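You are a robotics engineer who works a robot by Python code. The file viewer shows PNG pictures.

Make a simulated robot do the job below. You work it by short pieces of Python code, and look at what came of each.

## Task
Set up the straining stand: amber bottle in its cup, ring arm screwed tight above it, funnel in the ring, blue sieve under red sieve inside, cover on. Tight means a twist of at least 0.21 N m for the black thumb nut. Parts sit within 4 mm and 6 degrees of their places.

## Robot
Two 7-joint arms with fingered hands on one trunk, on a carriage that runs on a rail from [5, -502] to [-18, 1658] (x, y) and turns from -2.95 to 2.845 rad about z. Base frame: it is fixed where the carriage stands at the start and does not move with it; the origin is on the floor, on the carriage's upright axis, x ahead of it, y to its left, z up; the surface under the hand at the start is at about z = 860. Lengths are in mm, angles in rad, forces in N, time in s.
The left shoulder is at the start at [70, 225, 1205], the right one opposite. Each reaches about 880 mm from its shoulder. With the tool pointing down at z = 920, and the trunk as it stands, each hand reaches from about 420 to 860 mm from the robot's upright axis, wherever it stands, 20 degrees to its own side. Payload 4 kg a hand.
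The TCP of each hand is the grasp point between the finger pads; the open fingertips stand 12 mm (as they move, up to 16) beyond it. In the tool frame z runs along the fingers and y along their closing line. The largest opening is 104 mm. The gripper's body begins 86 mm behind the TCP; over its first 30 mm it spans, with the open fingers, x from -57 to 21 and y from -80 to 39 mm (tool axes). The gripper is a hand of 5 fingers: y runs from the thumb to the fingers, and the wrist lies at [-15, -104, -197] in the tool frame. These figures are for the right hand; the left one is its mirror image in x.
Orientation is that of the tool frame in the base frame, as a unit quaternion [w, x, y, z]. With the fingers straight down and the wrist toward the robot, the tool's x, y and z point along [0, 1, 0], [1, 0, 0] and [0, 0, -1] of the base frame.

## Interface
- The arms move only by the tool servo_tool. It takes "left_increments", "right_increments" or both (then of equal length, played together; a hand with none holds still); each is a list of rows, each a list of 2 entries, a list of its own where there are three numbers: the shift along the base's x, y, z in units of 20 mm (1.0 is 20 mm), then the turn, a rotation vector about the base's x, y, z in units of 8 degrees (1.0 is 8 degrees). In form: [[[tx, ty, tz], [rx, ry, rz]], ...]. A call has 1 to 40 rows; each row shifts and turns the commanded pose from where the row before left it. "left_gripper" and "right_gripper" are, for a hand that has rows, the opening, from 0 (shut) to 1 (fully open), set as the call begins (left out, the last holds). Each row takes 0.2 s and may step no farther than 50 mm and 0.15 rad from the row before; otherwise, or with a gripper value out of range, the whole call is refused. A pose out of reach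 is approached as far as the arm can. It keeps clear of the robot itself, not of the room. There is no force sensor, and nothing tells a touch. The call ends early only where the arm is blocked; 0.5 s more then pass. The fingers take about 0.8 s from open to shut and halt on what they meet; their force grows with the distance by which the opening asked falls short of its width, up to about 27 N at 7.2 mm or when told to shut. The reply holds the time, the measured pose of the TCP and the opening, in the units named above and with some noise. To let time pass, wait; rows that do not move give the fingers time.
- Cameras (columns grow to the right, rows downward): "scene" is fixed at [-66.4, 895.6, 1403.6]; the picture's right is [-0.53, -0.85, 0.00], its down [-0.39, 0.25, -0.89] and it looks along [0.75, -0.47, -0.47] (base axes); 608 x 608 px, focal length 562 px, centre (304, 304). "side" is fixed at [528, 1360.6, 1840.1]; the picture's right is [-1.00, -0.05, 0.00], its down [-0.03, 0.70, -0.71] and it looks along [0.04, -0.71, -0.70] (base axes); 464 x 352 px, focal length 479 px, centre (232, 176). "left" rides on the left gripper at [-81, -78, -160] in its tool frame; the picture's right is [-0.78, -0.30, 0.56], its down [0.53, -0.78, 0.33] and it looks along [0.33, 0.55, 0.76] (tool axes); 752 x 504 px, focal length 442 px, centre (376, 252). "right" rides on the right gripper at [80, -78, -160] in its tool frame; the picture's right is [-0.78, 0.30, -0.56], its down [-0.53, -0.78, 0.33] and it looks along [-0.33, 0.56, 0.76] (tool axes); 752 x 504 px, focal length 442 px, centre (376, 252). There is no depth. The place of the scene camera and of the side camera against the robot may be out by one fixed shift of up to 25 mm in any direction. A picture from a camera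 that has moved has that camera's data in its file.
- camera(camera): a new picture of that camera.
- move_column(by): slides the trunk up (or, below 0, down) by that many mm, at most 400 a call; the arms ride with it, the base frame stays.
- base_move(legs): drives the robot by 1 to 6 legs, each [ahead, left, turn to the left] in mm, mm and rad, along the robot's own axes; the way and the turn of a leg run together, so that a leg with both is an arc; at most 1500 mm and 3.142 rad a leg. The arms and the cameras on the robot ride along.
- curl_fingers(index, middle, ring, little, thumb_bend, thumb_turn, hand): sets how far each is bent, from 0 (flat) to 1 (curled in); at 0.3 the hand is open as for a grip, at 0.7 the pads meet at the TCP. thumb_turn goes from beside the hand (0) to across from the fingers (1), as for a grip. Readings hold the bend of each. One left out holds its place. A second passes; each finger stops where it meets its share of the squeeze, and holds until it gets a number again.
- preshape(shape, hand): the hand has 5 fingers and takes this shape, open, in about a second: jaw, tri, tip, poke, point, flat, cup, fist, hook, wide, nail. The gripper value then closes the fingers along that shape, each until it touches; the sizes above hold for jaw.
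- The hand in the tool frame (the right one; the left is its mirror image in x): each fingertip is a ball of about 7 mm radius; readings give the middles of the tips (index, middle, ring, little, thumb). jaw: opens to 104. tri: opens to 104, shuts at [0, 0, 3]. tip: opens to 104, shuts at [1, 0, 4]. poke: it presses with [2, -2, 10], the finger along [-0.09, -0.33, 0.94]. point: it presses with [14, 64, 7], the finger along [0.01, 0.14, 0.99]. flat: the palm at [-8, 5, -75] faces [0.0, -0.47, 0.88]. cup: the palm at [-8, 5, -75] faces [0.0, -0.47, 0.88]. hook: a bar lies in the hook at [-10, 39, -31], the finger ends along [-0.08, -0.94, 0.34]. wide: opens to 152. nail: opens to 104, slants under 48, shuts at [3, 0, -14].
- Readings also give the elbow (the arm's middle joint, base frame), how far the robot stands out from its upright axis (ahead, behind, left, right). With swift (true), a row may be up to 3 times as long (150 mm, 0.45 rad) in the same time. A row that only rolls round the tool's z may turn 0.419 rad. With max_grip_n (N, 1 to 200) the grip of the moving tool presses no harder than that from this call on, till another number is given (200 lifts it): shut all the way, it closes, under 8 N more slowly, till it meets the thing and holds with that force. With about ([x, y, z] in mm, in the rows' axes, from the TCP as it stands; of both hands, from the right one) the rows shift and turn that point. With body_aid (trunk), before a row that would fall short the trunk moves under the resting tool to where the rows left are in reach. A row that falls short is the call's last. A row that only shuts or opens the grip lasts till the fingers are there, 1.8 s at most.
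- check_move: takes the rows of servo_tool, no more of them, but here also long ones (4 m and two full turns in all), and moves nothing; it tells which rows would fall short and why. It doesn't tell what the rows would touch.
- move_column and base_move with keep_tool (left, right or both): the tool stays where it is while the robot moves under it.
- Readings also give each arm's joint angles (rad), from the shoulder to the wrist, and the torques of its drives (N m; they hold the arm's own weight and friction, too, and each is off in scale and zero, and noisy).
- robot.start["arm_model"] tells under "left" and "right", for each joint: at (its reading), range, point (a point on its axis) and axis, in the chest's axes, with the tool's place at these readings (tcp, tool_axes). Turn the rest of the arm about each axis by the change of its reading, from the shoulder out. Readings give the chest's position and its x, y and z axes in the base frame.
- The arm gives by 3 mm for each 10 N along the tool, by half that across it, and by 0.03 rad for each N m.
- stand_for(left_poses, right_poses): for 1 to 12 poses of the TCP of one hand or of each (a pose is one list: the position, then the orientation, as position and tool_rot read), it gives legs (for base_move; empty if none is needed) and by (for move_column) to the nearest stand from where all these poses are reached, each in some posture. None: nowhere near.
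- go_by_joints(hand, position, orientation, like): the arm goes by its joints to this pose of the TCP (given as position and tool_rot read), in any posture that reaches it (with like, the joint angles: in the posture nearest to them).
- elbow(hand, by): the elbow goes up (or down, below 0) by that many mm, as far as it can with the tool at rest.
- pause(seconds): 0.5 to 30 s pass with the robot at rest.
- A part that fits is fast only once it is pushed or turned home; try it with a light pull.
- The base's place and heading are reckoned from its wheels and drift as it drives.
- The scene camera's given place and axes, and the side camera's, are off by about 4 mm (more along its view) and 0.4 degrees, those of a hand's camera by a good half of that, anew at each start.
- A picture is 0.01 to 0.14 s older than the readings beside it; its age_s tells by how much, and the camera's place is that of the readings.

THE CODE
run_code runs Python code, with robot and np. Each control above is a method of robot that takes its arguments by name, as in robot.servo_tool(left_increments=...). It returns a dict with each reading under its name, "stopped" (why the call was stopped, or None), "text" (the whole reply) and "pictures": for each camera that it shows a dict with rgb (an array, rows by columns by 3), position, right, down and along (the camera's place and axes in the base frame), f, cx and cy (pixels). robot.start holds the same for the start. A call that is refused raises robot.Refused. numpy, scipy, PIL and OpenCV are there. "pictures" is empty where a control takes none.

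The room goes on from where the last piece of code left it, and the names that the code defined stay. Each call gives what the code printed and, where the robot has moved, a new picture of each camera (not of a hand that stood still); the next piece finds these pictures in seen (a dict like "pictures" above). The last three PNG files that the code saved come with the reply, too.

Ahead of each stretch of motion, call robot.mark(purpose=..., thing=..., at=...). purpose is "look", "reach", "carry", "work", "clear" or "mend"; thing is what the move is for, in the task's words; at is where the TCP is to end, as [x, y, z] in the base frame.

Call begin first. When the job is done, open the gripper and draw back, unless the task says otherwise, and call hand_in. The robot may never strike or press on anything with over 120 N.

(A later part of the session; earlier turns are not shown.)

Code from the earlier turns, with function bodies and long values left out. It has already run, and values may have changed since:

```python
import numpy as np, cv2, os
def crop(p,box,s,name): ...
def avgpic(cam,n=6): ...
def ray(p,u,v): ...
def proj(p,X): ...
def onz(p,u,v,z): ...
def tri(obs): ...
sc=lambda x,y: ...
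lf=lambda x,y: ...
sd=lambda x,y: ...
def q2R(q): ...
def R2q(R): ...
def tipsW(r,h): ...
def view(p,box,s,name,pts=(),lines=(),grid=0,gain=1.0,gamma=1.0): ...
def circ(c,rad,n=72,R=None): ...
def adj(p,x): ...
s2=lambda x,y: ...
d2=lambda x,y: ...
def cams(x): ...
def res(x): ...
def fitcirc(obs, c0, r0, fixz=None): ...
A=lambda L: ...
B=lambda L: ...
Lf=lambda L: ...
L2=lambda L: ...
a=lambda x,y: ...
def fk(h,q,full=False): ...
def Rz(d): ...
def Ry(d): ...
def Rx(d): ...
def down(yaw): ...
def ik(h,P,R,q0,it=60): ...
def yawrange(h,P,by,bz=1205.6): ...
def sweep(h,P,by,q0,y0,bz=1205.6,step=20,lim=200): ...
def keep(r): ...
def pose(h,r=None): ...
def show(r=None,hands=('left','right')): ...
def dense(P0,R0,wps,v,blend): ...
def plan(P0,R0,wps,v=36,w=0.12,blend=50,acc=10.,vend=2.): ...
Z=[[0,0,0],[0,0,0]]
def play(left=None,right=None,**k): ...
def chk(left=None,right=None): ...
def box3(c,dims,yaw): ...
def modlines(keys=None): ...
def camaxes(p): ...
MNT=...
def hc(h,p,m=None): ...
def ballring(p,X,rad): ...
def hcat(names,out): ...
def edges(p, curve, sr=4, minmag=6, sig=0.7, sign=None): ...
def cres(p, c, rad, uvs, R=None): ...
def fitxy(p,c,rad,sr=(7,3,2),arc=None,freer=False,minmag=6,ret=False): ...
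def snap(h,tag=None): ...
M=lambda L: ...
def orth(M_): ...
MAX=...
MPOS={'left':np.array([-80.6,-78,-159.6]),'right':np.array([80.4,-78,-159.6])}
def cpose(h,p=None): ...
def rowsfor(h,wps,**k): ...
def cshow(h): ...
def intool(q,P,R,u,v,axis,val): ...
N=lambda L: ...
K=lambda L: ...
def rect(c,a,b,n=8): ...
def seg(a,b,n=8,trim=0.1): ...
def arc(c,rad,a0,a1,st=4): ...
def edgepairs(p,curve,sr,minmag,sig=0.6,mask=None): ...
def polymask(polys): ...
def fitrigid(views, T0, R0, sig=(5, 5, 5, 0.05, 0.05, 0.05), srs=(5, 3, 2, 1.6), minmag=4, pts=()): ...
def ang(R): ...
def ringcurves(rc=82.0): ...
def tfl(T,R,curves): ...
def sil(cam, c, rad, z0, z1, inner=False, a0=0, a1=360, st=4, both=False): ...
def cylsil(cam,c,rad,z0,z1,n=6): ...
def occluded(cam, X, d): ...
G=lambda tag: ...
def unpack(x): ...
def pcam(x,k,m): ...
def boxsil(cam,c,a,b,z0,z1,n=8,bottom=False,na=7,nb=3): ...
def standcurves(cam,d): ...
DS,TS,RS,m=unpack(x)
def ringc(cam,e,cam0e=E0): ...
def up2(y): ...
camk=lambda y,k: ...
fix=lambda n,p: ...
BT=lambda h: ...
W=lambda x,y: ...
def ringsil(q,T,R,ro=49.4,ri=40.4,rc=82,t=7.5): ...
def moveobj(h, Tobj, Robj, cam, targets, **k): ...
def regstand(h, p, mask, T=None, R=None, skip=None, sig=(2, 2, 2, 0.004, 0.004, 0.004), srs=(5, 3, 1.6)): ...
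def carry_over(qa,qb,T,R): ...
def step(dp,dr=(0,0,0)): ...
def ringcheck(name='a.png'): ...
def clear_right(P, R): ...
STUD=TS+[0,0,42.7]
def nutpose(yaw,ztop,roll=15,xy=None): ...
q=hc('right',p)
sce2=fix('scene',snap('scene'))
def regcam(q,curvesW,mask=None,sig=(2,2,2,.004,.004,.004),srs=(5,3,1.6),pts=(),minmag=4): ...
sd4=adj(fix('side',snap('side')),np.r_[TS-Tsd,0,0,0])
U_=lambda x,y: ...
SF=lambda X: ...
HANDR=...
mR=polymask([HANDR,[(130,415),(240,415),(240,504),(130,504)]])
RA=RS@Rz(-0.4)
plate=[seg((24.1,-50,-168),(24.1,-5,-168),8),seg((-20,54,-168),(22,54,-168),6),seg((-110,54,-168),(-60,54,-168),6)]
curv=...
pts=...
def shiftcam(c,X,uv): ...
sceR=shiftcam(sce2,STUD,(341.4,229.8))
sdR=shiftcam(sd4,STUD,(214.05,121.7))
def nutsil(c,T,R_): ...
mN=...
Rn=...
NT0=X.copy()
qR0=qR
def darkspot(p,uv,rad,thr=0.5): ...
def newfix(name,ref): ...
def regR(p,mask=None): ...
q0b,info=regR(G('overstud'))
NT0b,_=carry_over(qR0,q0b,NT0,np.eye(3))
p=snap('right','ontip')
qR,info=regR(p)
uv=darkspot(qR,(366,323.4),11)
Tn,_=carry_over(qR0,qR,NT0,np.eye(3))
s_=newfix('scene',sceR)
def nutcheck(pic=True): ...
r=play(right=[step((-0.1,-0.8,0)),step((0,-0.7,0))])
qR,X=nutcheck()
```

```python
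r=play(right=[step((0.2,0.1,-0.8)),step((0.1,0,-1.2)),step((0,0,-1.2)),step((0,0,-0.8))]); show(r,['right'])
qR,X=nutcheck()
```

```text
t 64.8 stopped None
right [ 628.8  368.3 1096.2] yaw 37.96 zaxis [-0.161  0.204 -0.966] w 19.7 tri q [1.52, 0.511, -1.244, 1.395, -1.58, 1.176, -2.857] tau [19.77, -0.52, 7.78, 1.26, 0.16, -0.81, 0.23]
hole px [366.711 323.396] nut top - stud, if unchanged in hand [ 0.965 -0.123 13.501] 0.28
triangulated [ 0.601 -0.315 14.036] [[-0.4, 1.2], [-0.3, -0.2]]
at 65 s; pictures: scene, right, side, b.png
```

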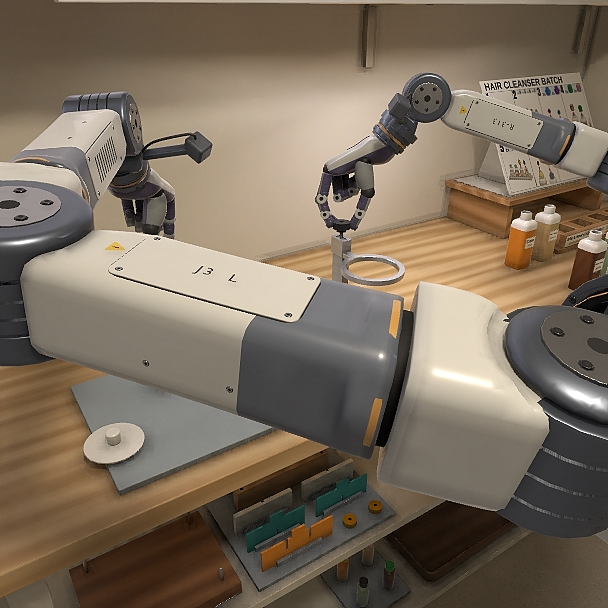

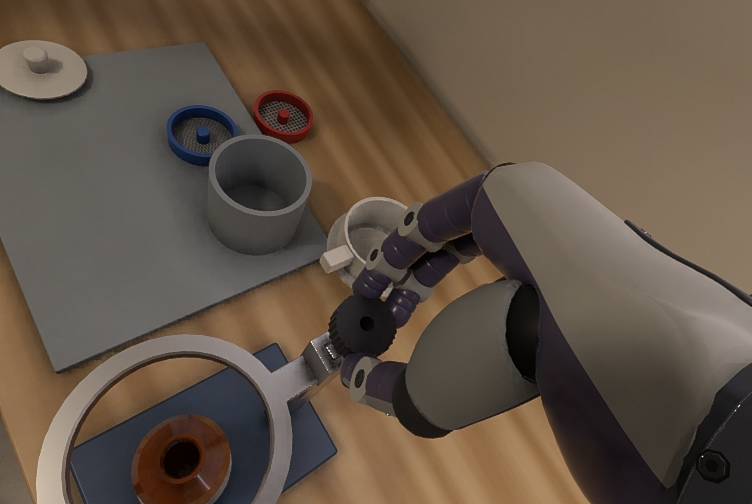

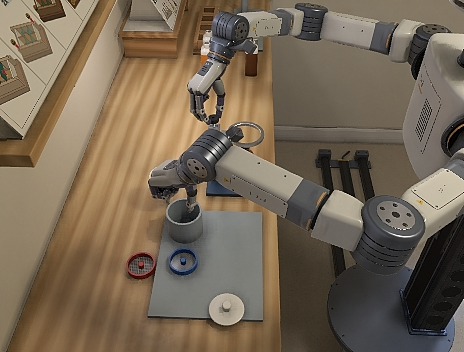

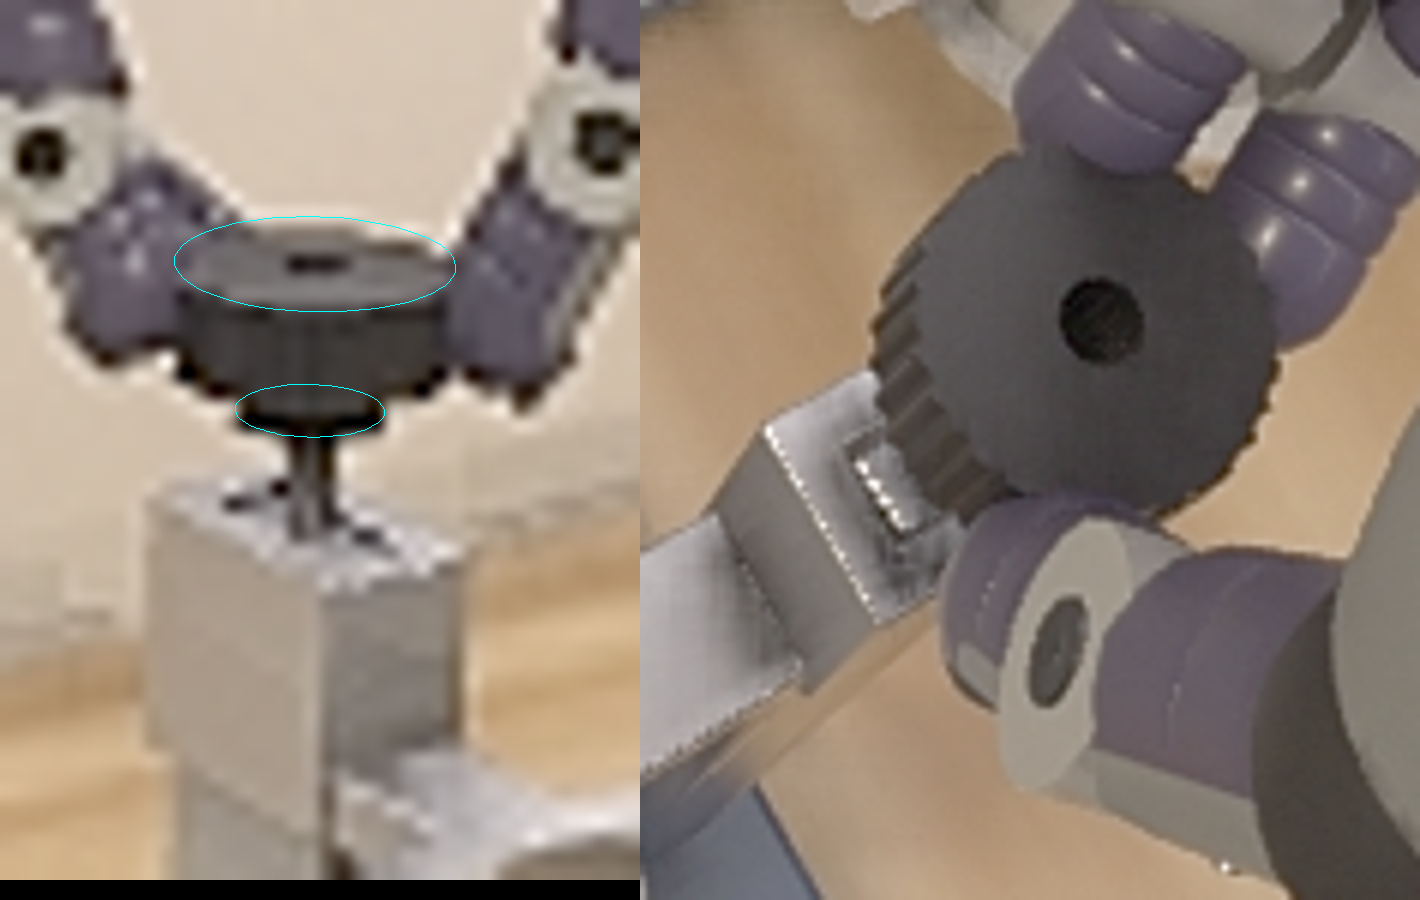

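```python
r=play(right=[step((-0.2,0.1,-0.8)),step((-0.1,0,-1.2)),step((0,0,-1.0))]); show(r,['right'])
qR,X=nutcheck()
```

```text
t 65.7 stopped None
right [ 628.8  367.4 1093.9] yaw 37.96 zaxis [-0.161  0.204 -0.966] w 19.7 tri q [1.513, 0.515, -1.246, 1.4, -1.583, 1.171, -2.857] tau [19.42, -1.42, 7.64, 0.92, 0.25, -0.95, 0.17]
hole px [366.792 323.578] nut top - stud, if unchanged in hand [ 0.335 -0.387  9.355] 0.32
triangulated [-0.113 -0.498 10.68 ] [[-0.2, 0.4], [-0.1, -0.1]]
at 66 s; pictures: scene, right, side, b.png
```

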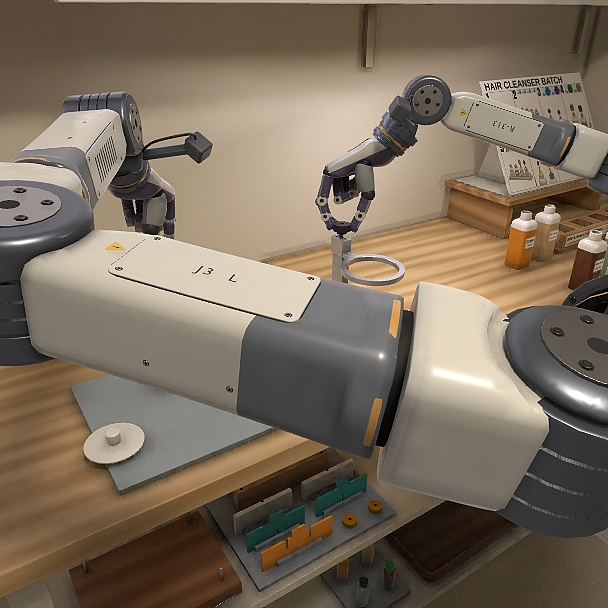

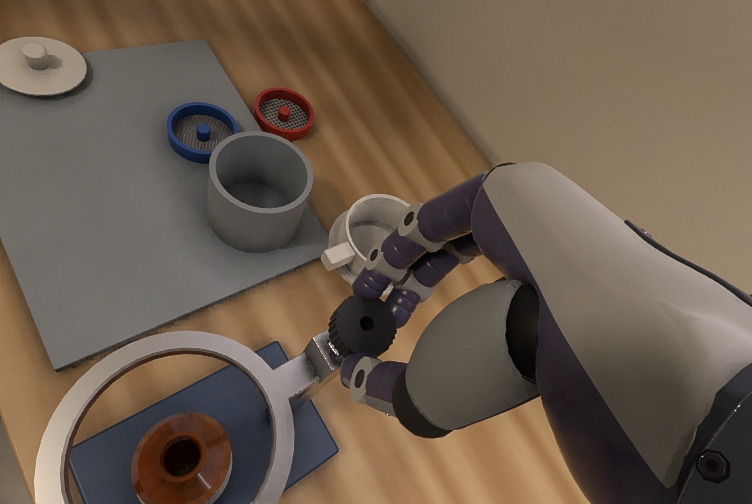

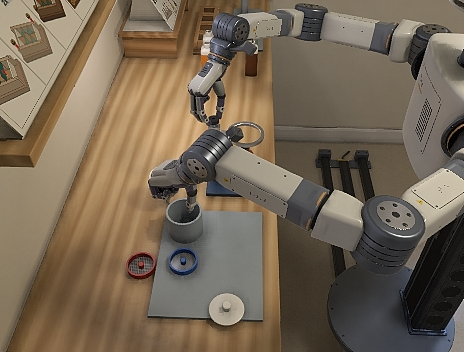

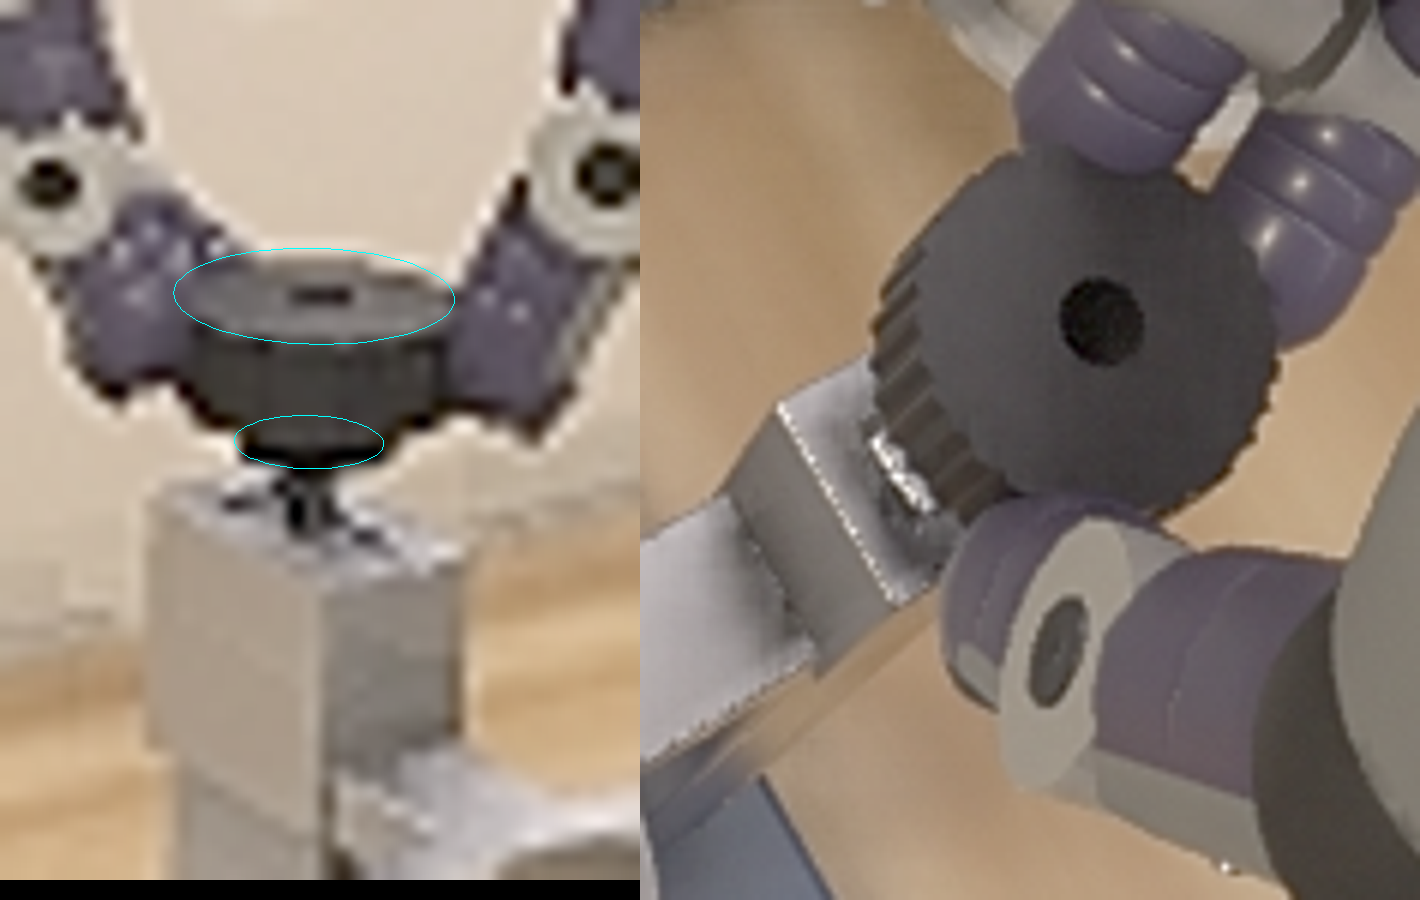

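```python
r=play(right=[step((0,0.2,-1.0)),step((0,0.1,-1.5)),step((0,0,-1.5))]); show(r,['right'])
qR,X=nutcheck()
```

```text
t 66.7 stopped None
right [ 627.1  369.2 1090.8] yaw 37.96 zaxis [-0.159  0.203 -0.966] w 19.7 tri q [1.508, 0.518, -1.248, 1.407, -1.588, 1.166, -2.854] tau [18.21, -0.35, 6.88, 1.09, 0.39, -0.56, 0.14]
hole px [366.393 323.216] nut top - stud, if unchanged in hand [-0.306  0.001  6.5  ] 0.34
triangulated [-0.279  0.23   6.625] [[-0.1, 0.4], [-0.1, -0.1]]
at 67 s; pictures: scene, side, b.png
```

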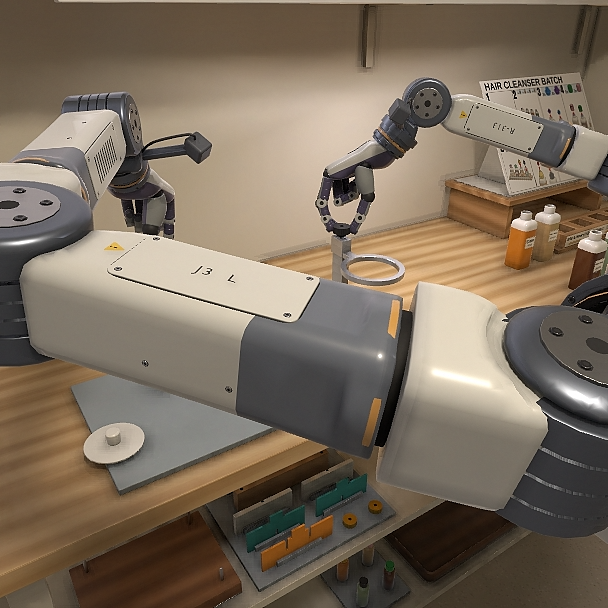

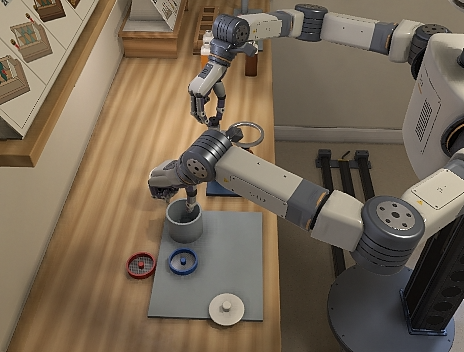

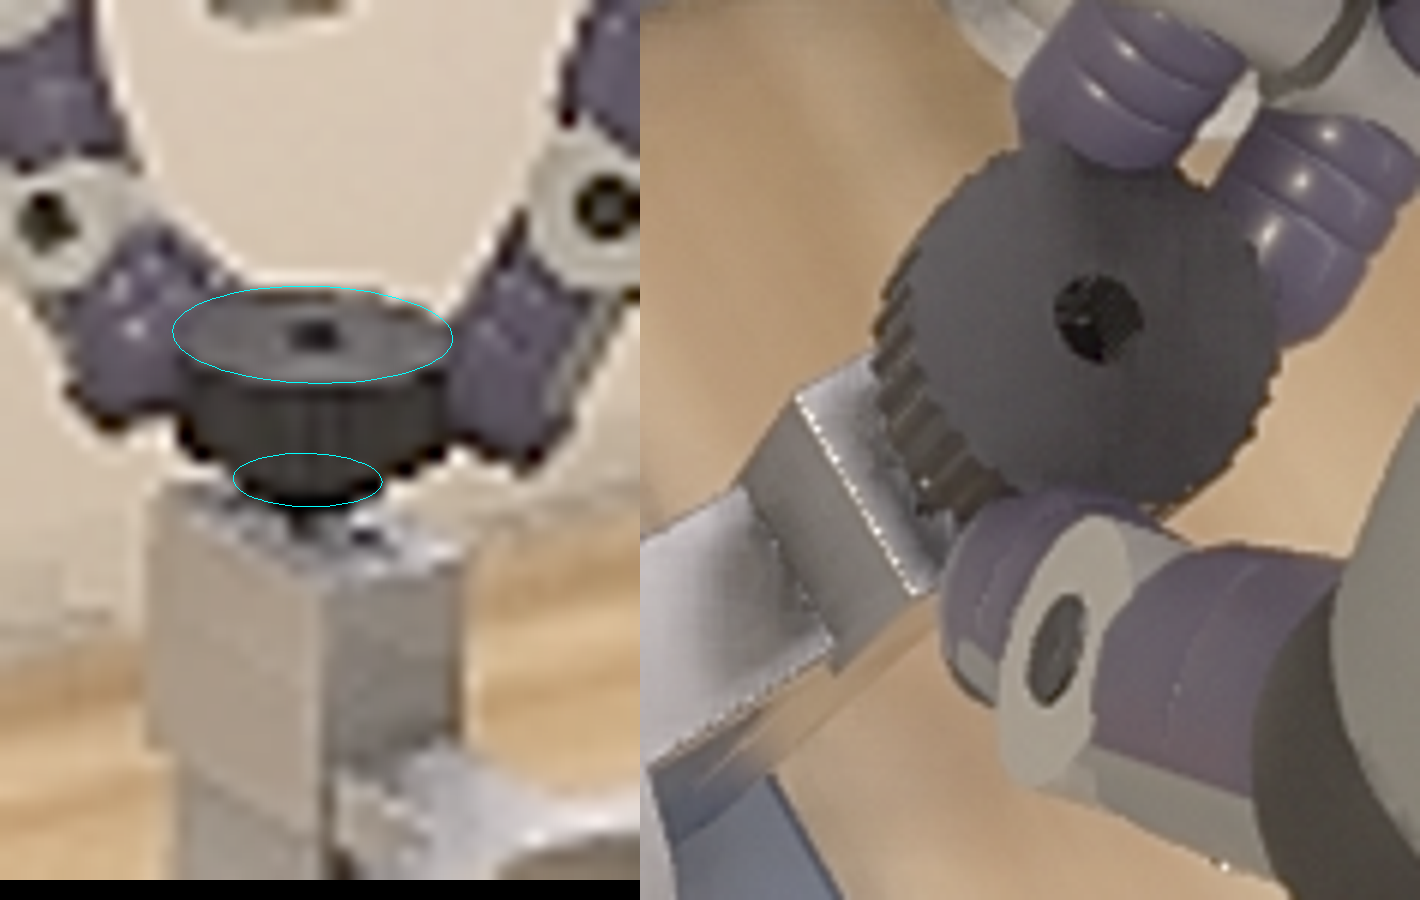

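```python
r=play(right=[step((0,0,-0.8)),step((0,0,-0.7))]); show(r,['right'])
qR,X=nutcheck()
```

```text
t 67.6 stopped None
right [ 627.1  369.2 1090.4] yaw 38.04 zaxis [-0.159  0.208 -0.965] w 19.5 tri q [1.506, 0.518, -1.248, 1.405, -1.588, 1.162, -2.855] tau [17.15, -0.74, 6.02, 0.96, 0.23, -0.3, 0.2]
hole px [366.583 322.947] nut top - stud, if unchanged in hand [-0.305  0.087  6.073] 0.34
triangulated [-0.381  0.299  6.702] [[-0.1, 0.5], [-0.2, -0.1]]
at 68 s; pictures: scene, side, b.png
```

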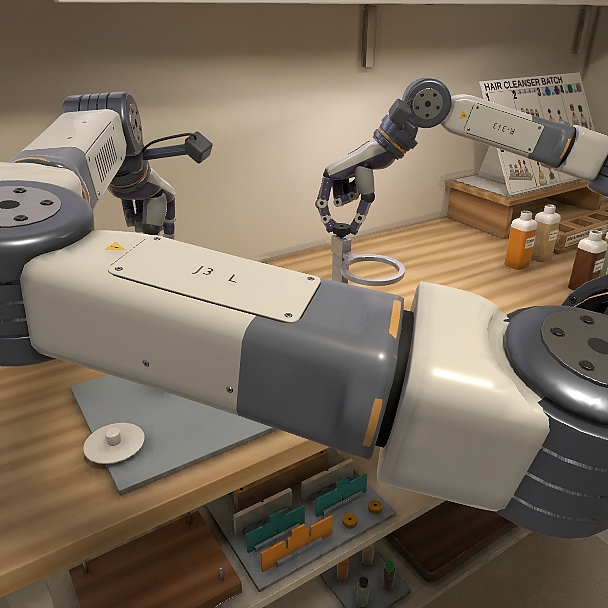

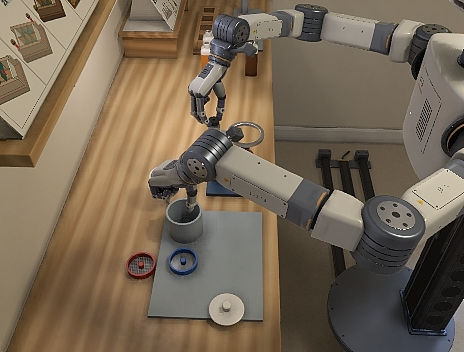

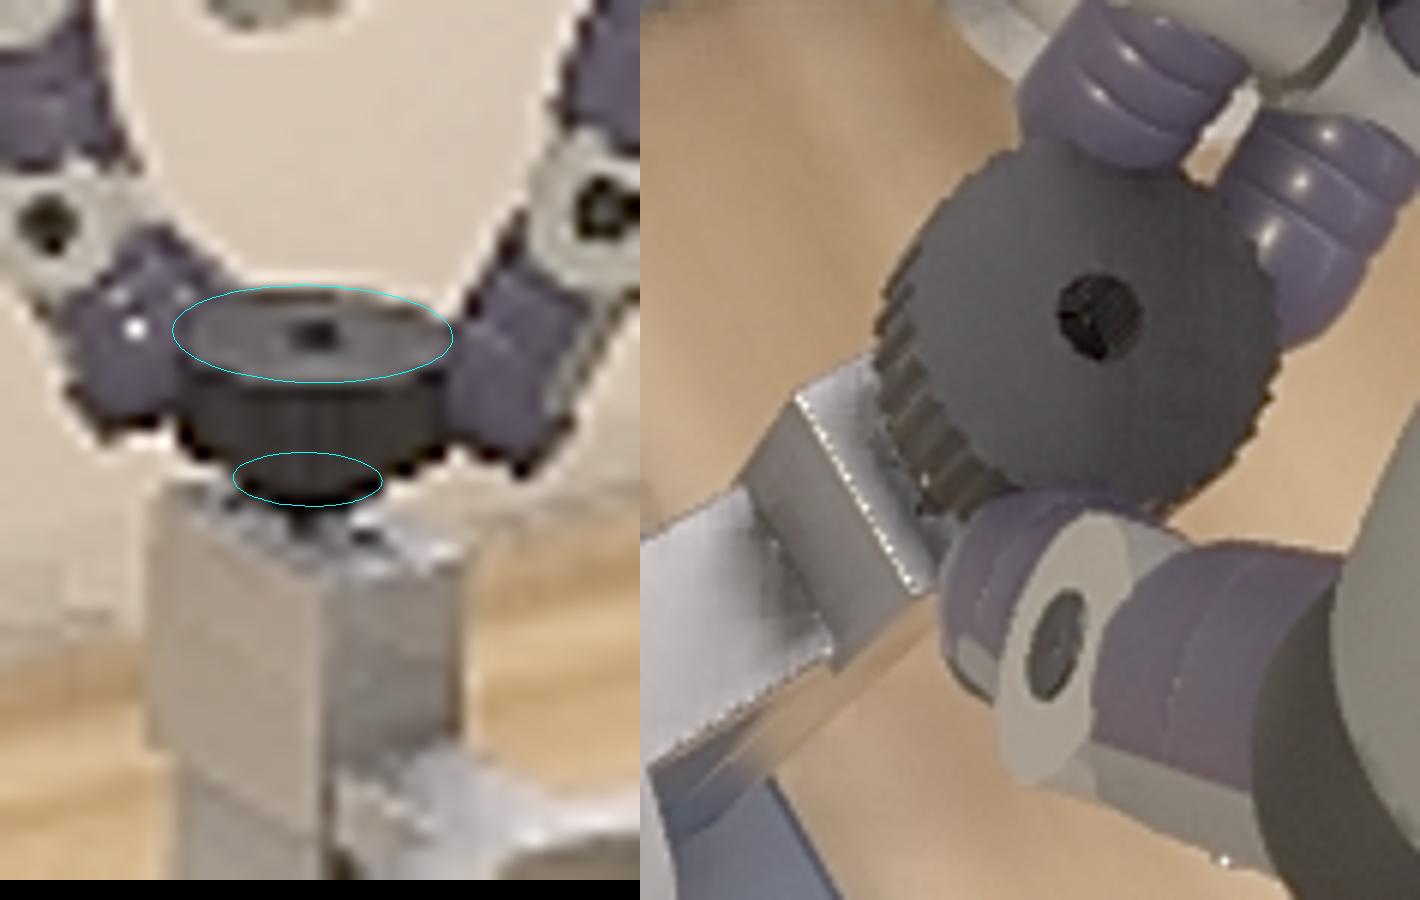

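```python
def handfrom(h,cam):
    Rh=orth(camaxes(cam))@MAX[h].T; m=MNT[h]; A_=orth(camaxes(cam))
    return np.array(cam['position'])-A_@m[:3]-Rh@MPOS[h],Rh
def turnrows(P,axis_xy,deg,dz=0,rate=8.0):
    n=int(np.ceil(abs(deg)/rate))+2; w_=np.ones(n); w_[0]=w_[-1]=0.35; w_[1]=w_[-2]=0.75
    while abs(deg)*w_.max()/w_.sum()>8.5: w_=np.r_[w_[:2],1,w_[2:]]
    w_/=w_.sum(); off=np.array(P[:2])-np.array(axis_xy); rows=[]
    for f_ in w_:
        o2=Rz(deg*f_)[:2,:2]@off; rows.append(step((*(o2-off),dz*f_),(0,0,deg*f_))); off=o2
    return rows
Ph,Rh=handfrom('right',qR); print('TCP - stud',Ph-STUD)
OFFT=Rh.T@(STUD+[0,0,6.6]-Ph); print('nut top in tool',OFFT)
robot.mark(purpose='work',thing='black thumb nut',at=Ph.tolist())
TAU=[]
r=play(right=turnrows(Ph,STUD[:2],-68,-0.4)); show(r,['right']); print(r['right_fingertips'])
def nutlook(name='b.png'):
    p=snap('right'); q=hc('right',p); s_=newfix('scene',sceR)
    view(s_,(317,205,367,265),14,'b1.png',gamma=0.7,lines=tfl(np.r_[STUD[:2],STUD[2]+6.6],np.eye(3),[circ((0,0,0),14)])+tfl(TS,RS,box3((0,0,13.75),(30,18,27.5),0)[1:2]))
    view(q,(300,270,420,410),6,'b2.png',gamma=0.55); hcat(['b1.png','b2.png'],name); return p
p=nutlook(); PN1=p
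```

```text
TCP - stud [ 1.451 -3.775  5.571]
nut top in tool [4.008 1.165 0.004]
t 70.2 stopped None
right [ 623.1  366.1 1090.8] yaw -29.68 zaxis [ 0.13   0.227 -0.965] w 19.1 tri q [1.641, 0.401, -1.449, 1.655, -2.176, 1.607, -1.332] tau [17.11, -2.91, 6.7, -0.38, -0.59, -0.94, 0.32]
[[7.9, 16.3, 3.1], [-9.0, 12.7, 3.0], [-24.4, -3.7, -66.4], [-37.8, -5.8, -69.7], [-1.1, -18.2, 2.7]]
at 70 s; pictures: scene, right, side, b.png
```

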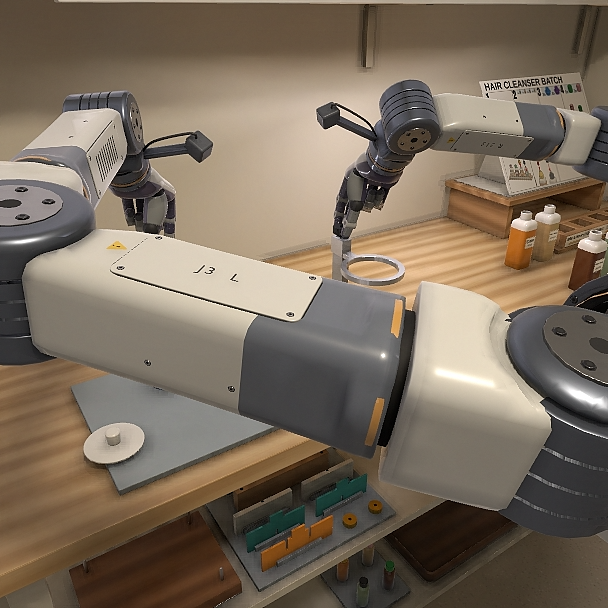

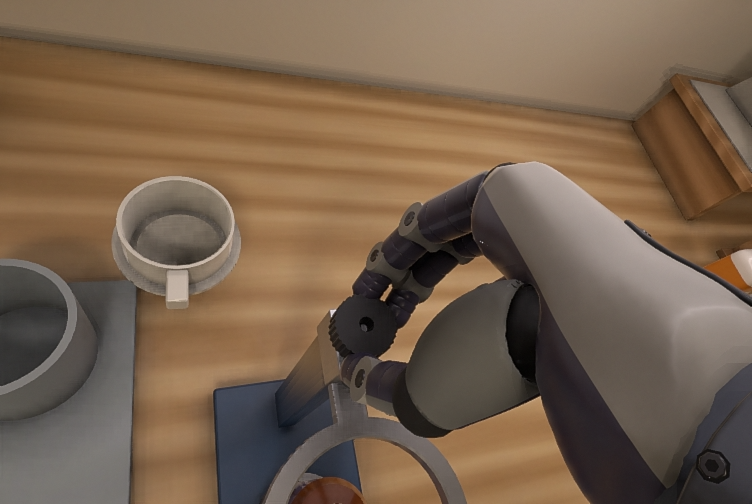

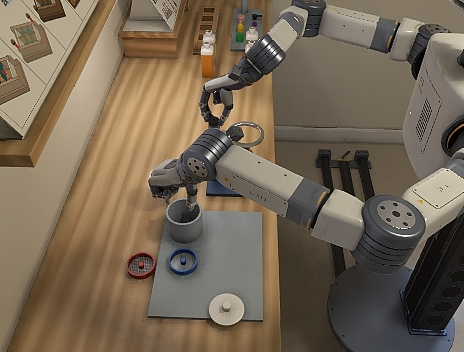

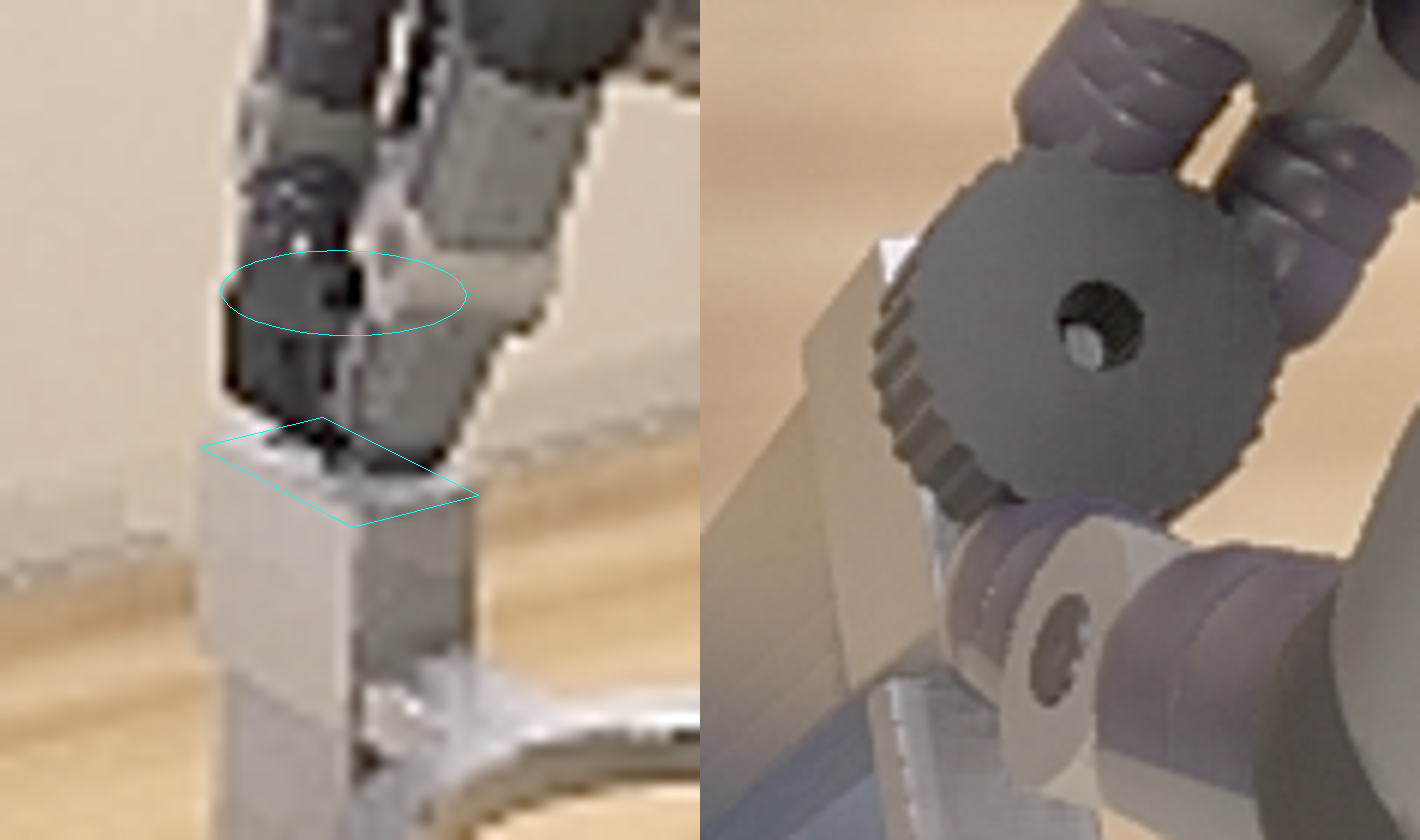

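```python
Ph2=np.r_[STUD[:2]+Rz(-68)[:2,:2]@(Ph[:2]-STUD[:2]),Ph[2]-0.4]
rows=turnrows(Ph2,STUD[:2],-70,-0.6); c=robot.check_move(right_increments=rows); print(c['text'][:200])
if 'every row' in c['text']:
    r=play(right=rows); show(r,['right']); print(r['right_fingertips'])
    p=nutlook(); PN2=p
```

```text
every row is in reach
right fingertips at the last pose, as now bent (base frame): [[629.0, 356.0, 1086.0], [613.0, 362.0, 1082.0], [583.0, 384.0, 1144.0], [571.0, 389.0, 1145.0], [626.0, 392.0, 1084.
t 72.7 stopped None
right [ 620.3  372.6 1088.6] yaw -99.95 zaxis [ 0.259 -0.044 -0.965] w 19.7 tri q [1.824, -0.063, -1.794, 1.004, -1.702, 2.028, -0.375] tau [18.7, 0.75, 4.75, -2.37, -1.23, -1.14, 0.43]
[[7.9, 17.1, 3.9], [-9.0, 12.7, 3.0], [-24.4, -3.7, -66.4], [-37.8, -5.8, -69.7], [0.7, -18.4, 3.0]]
at 73 s; pictures: scene, right, side, b.png
```

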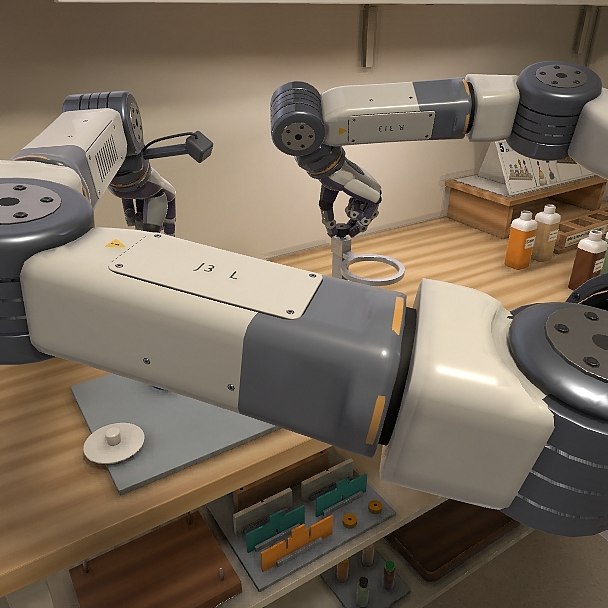

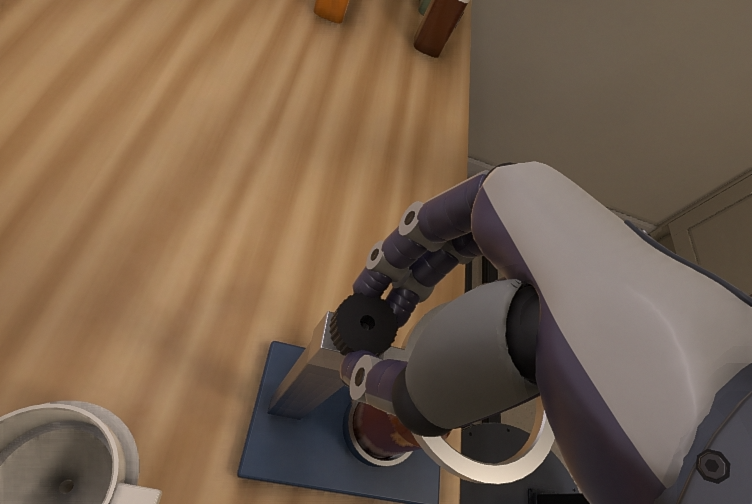

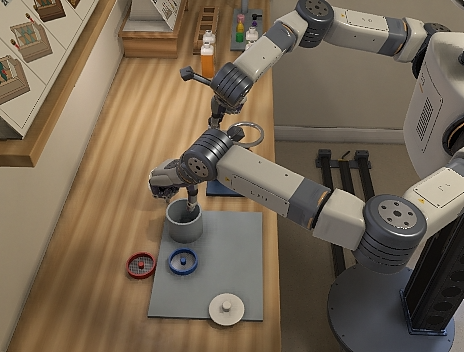

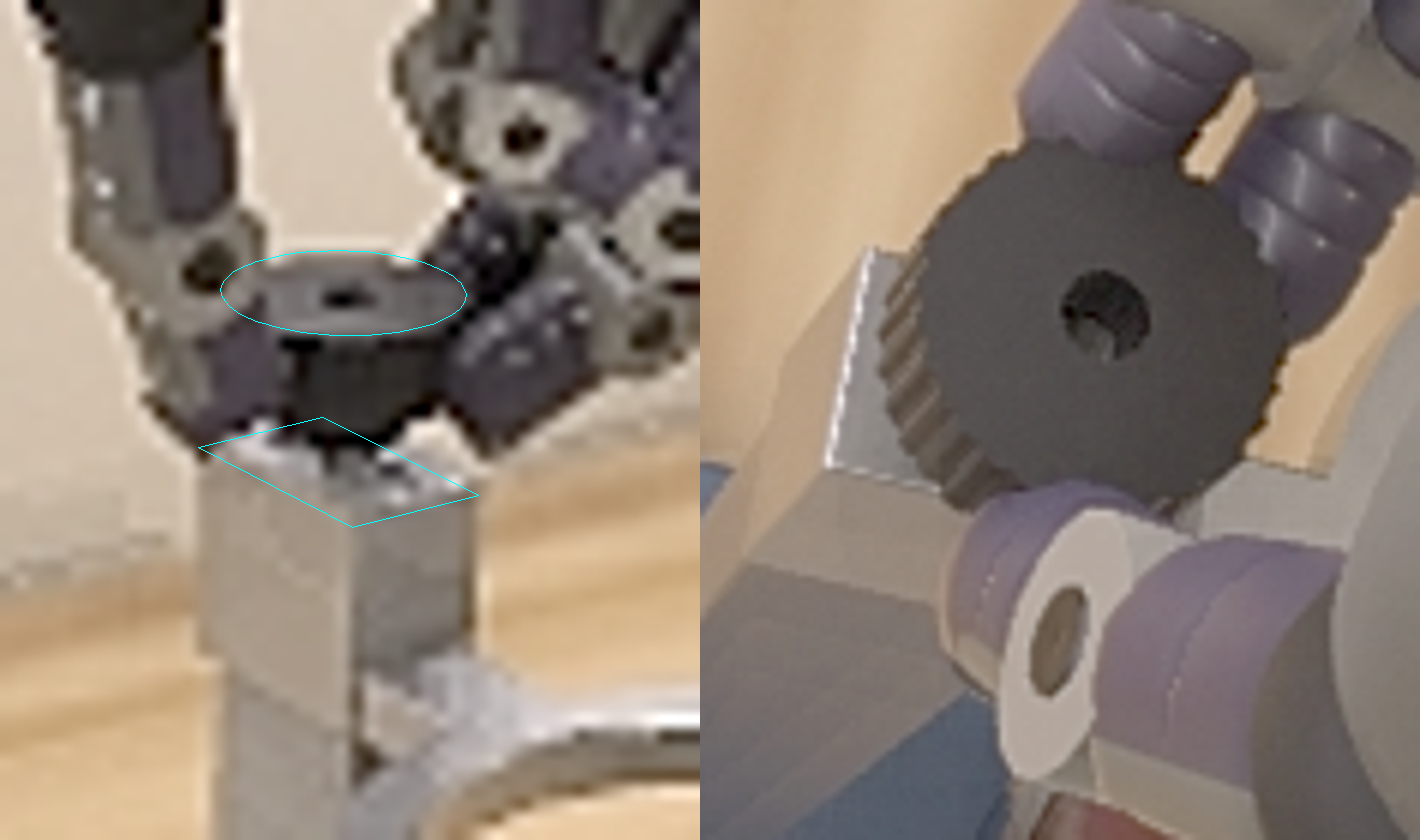

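```python
r=play(right=[Z],right_gripper=0.41); show(r,['right']); cshow('right')
Pa,Ra=cpose('right'); Pb,_=pose('right'); Pm=(Pa+Pb)/2
# offset between the arm's reckoning and the stand model, from the registered picture at the thread's start
DR=np.array([1.3,1.2,0.0])
tgt=np.r_[STUD[:2],1089.8]+DR
rows=plan(Pm,Ra,[dict(p=(Pm+tgt)/2+[0,0,1],R=down(-31)@Ry(6),b=0),dict(p=tgt,R=down(38))],w=0.145,acc=16,vend=8)
c=robot.check_move(right_increments=rows); print(len(rows),c['text'][:200])
if 'every row' in c['text']:
    r=play(right=rows); show(r,['right']); cshow('right'); print(r['right_fingertips'])
    p=nutlook(); qR,info=regR(p); Ph,Rh=handfrom('right',qR); print(info,'TCP - stud',Ph-STUD)
    uv=darkspot(qR,proj(qR,STUD+[0,0,6]),11); s_=newfix('scene',sceR); us=darkspot(s_,proj(s_,STUD+[0,0,6]),2.2); X,e=tri([(qR,*uv),(s_,*us)]); print('nut top',X-STUD,e,us)
    view(qR,(150,250,450,504),4.5,'a.png',lines=tfl(TS,RA,ringsil(qR,TS,RA,t=7))+[circ(STUD+[0,0,6],14)],pts=Ph+np.array(r['right_fingertips'])@Rh.T,gamma=0.6)
```

```text
t 74.2 stopped None
right [ 622.6  372.8 1086.6] yaw -99.82 zaxis [ 0.261 -0.042 -0.964] w 43.6 tri q [1.822, -0.066, -1.796, 0.997, -1.705, 2.021, -0.377] tau [19.51, 0.6, 4.59, -1.56, -0.33, 0.52, 0.19]
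right cam-derived [ 622.34  373.04 1088.7 ] yaw -99.84 z [ 0.259 -0.043 -0.965]
19 every row is in reach
right fingertips at the last pose, as now bent (base frame): [[644.0, 398.0, 1085.0], [655.0, 384.0, 1085.0], [637.0, 350.0, 1145.0], [642.0, 340.0, 1151.0], [603.0, 356.0, 1086.
t 78.5 stopped None
right [ 626.2  373.2 1089.6] yaw 37.79 zaxis [ 0.003 -0.004 -1.   ] w 43.1 tri q [1.827, 0.494, -1.707, 1.517, -1.602, 0.972, -2.709] tau [18.05, -1.48, 7.68, -1.69, 0.07, -0.73, 0.21]
right cam-derived [ 625.96  373.57 1091.1 ] yaw 37.75 z [ 0.002 -0.003 -1.   ]
[[9.3, 28.9, 4.0], [-8.6, 28.7, 4.3], [-25.0, -6.6, -55.8], [-35.6, -8.5, -61.3], [-0.2, -29.7, 2.5]]
{'n': 123, 'med': np.float64(0.22), 'sd': array([0.236, 0.264, 0.174, 0.001, 0.001, 0.002])} TCP - stud [-1.087  2.264  5.807]
nut top [-0.694  0.45   6.354] [[-0.4, 0.9], [-0.3, -0.1]] [341.818 226.366]
at 79 s; pictures: scene, right, side, b.png, a.png
```

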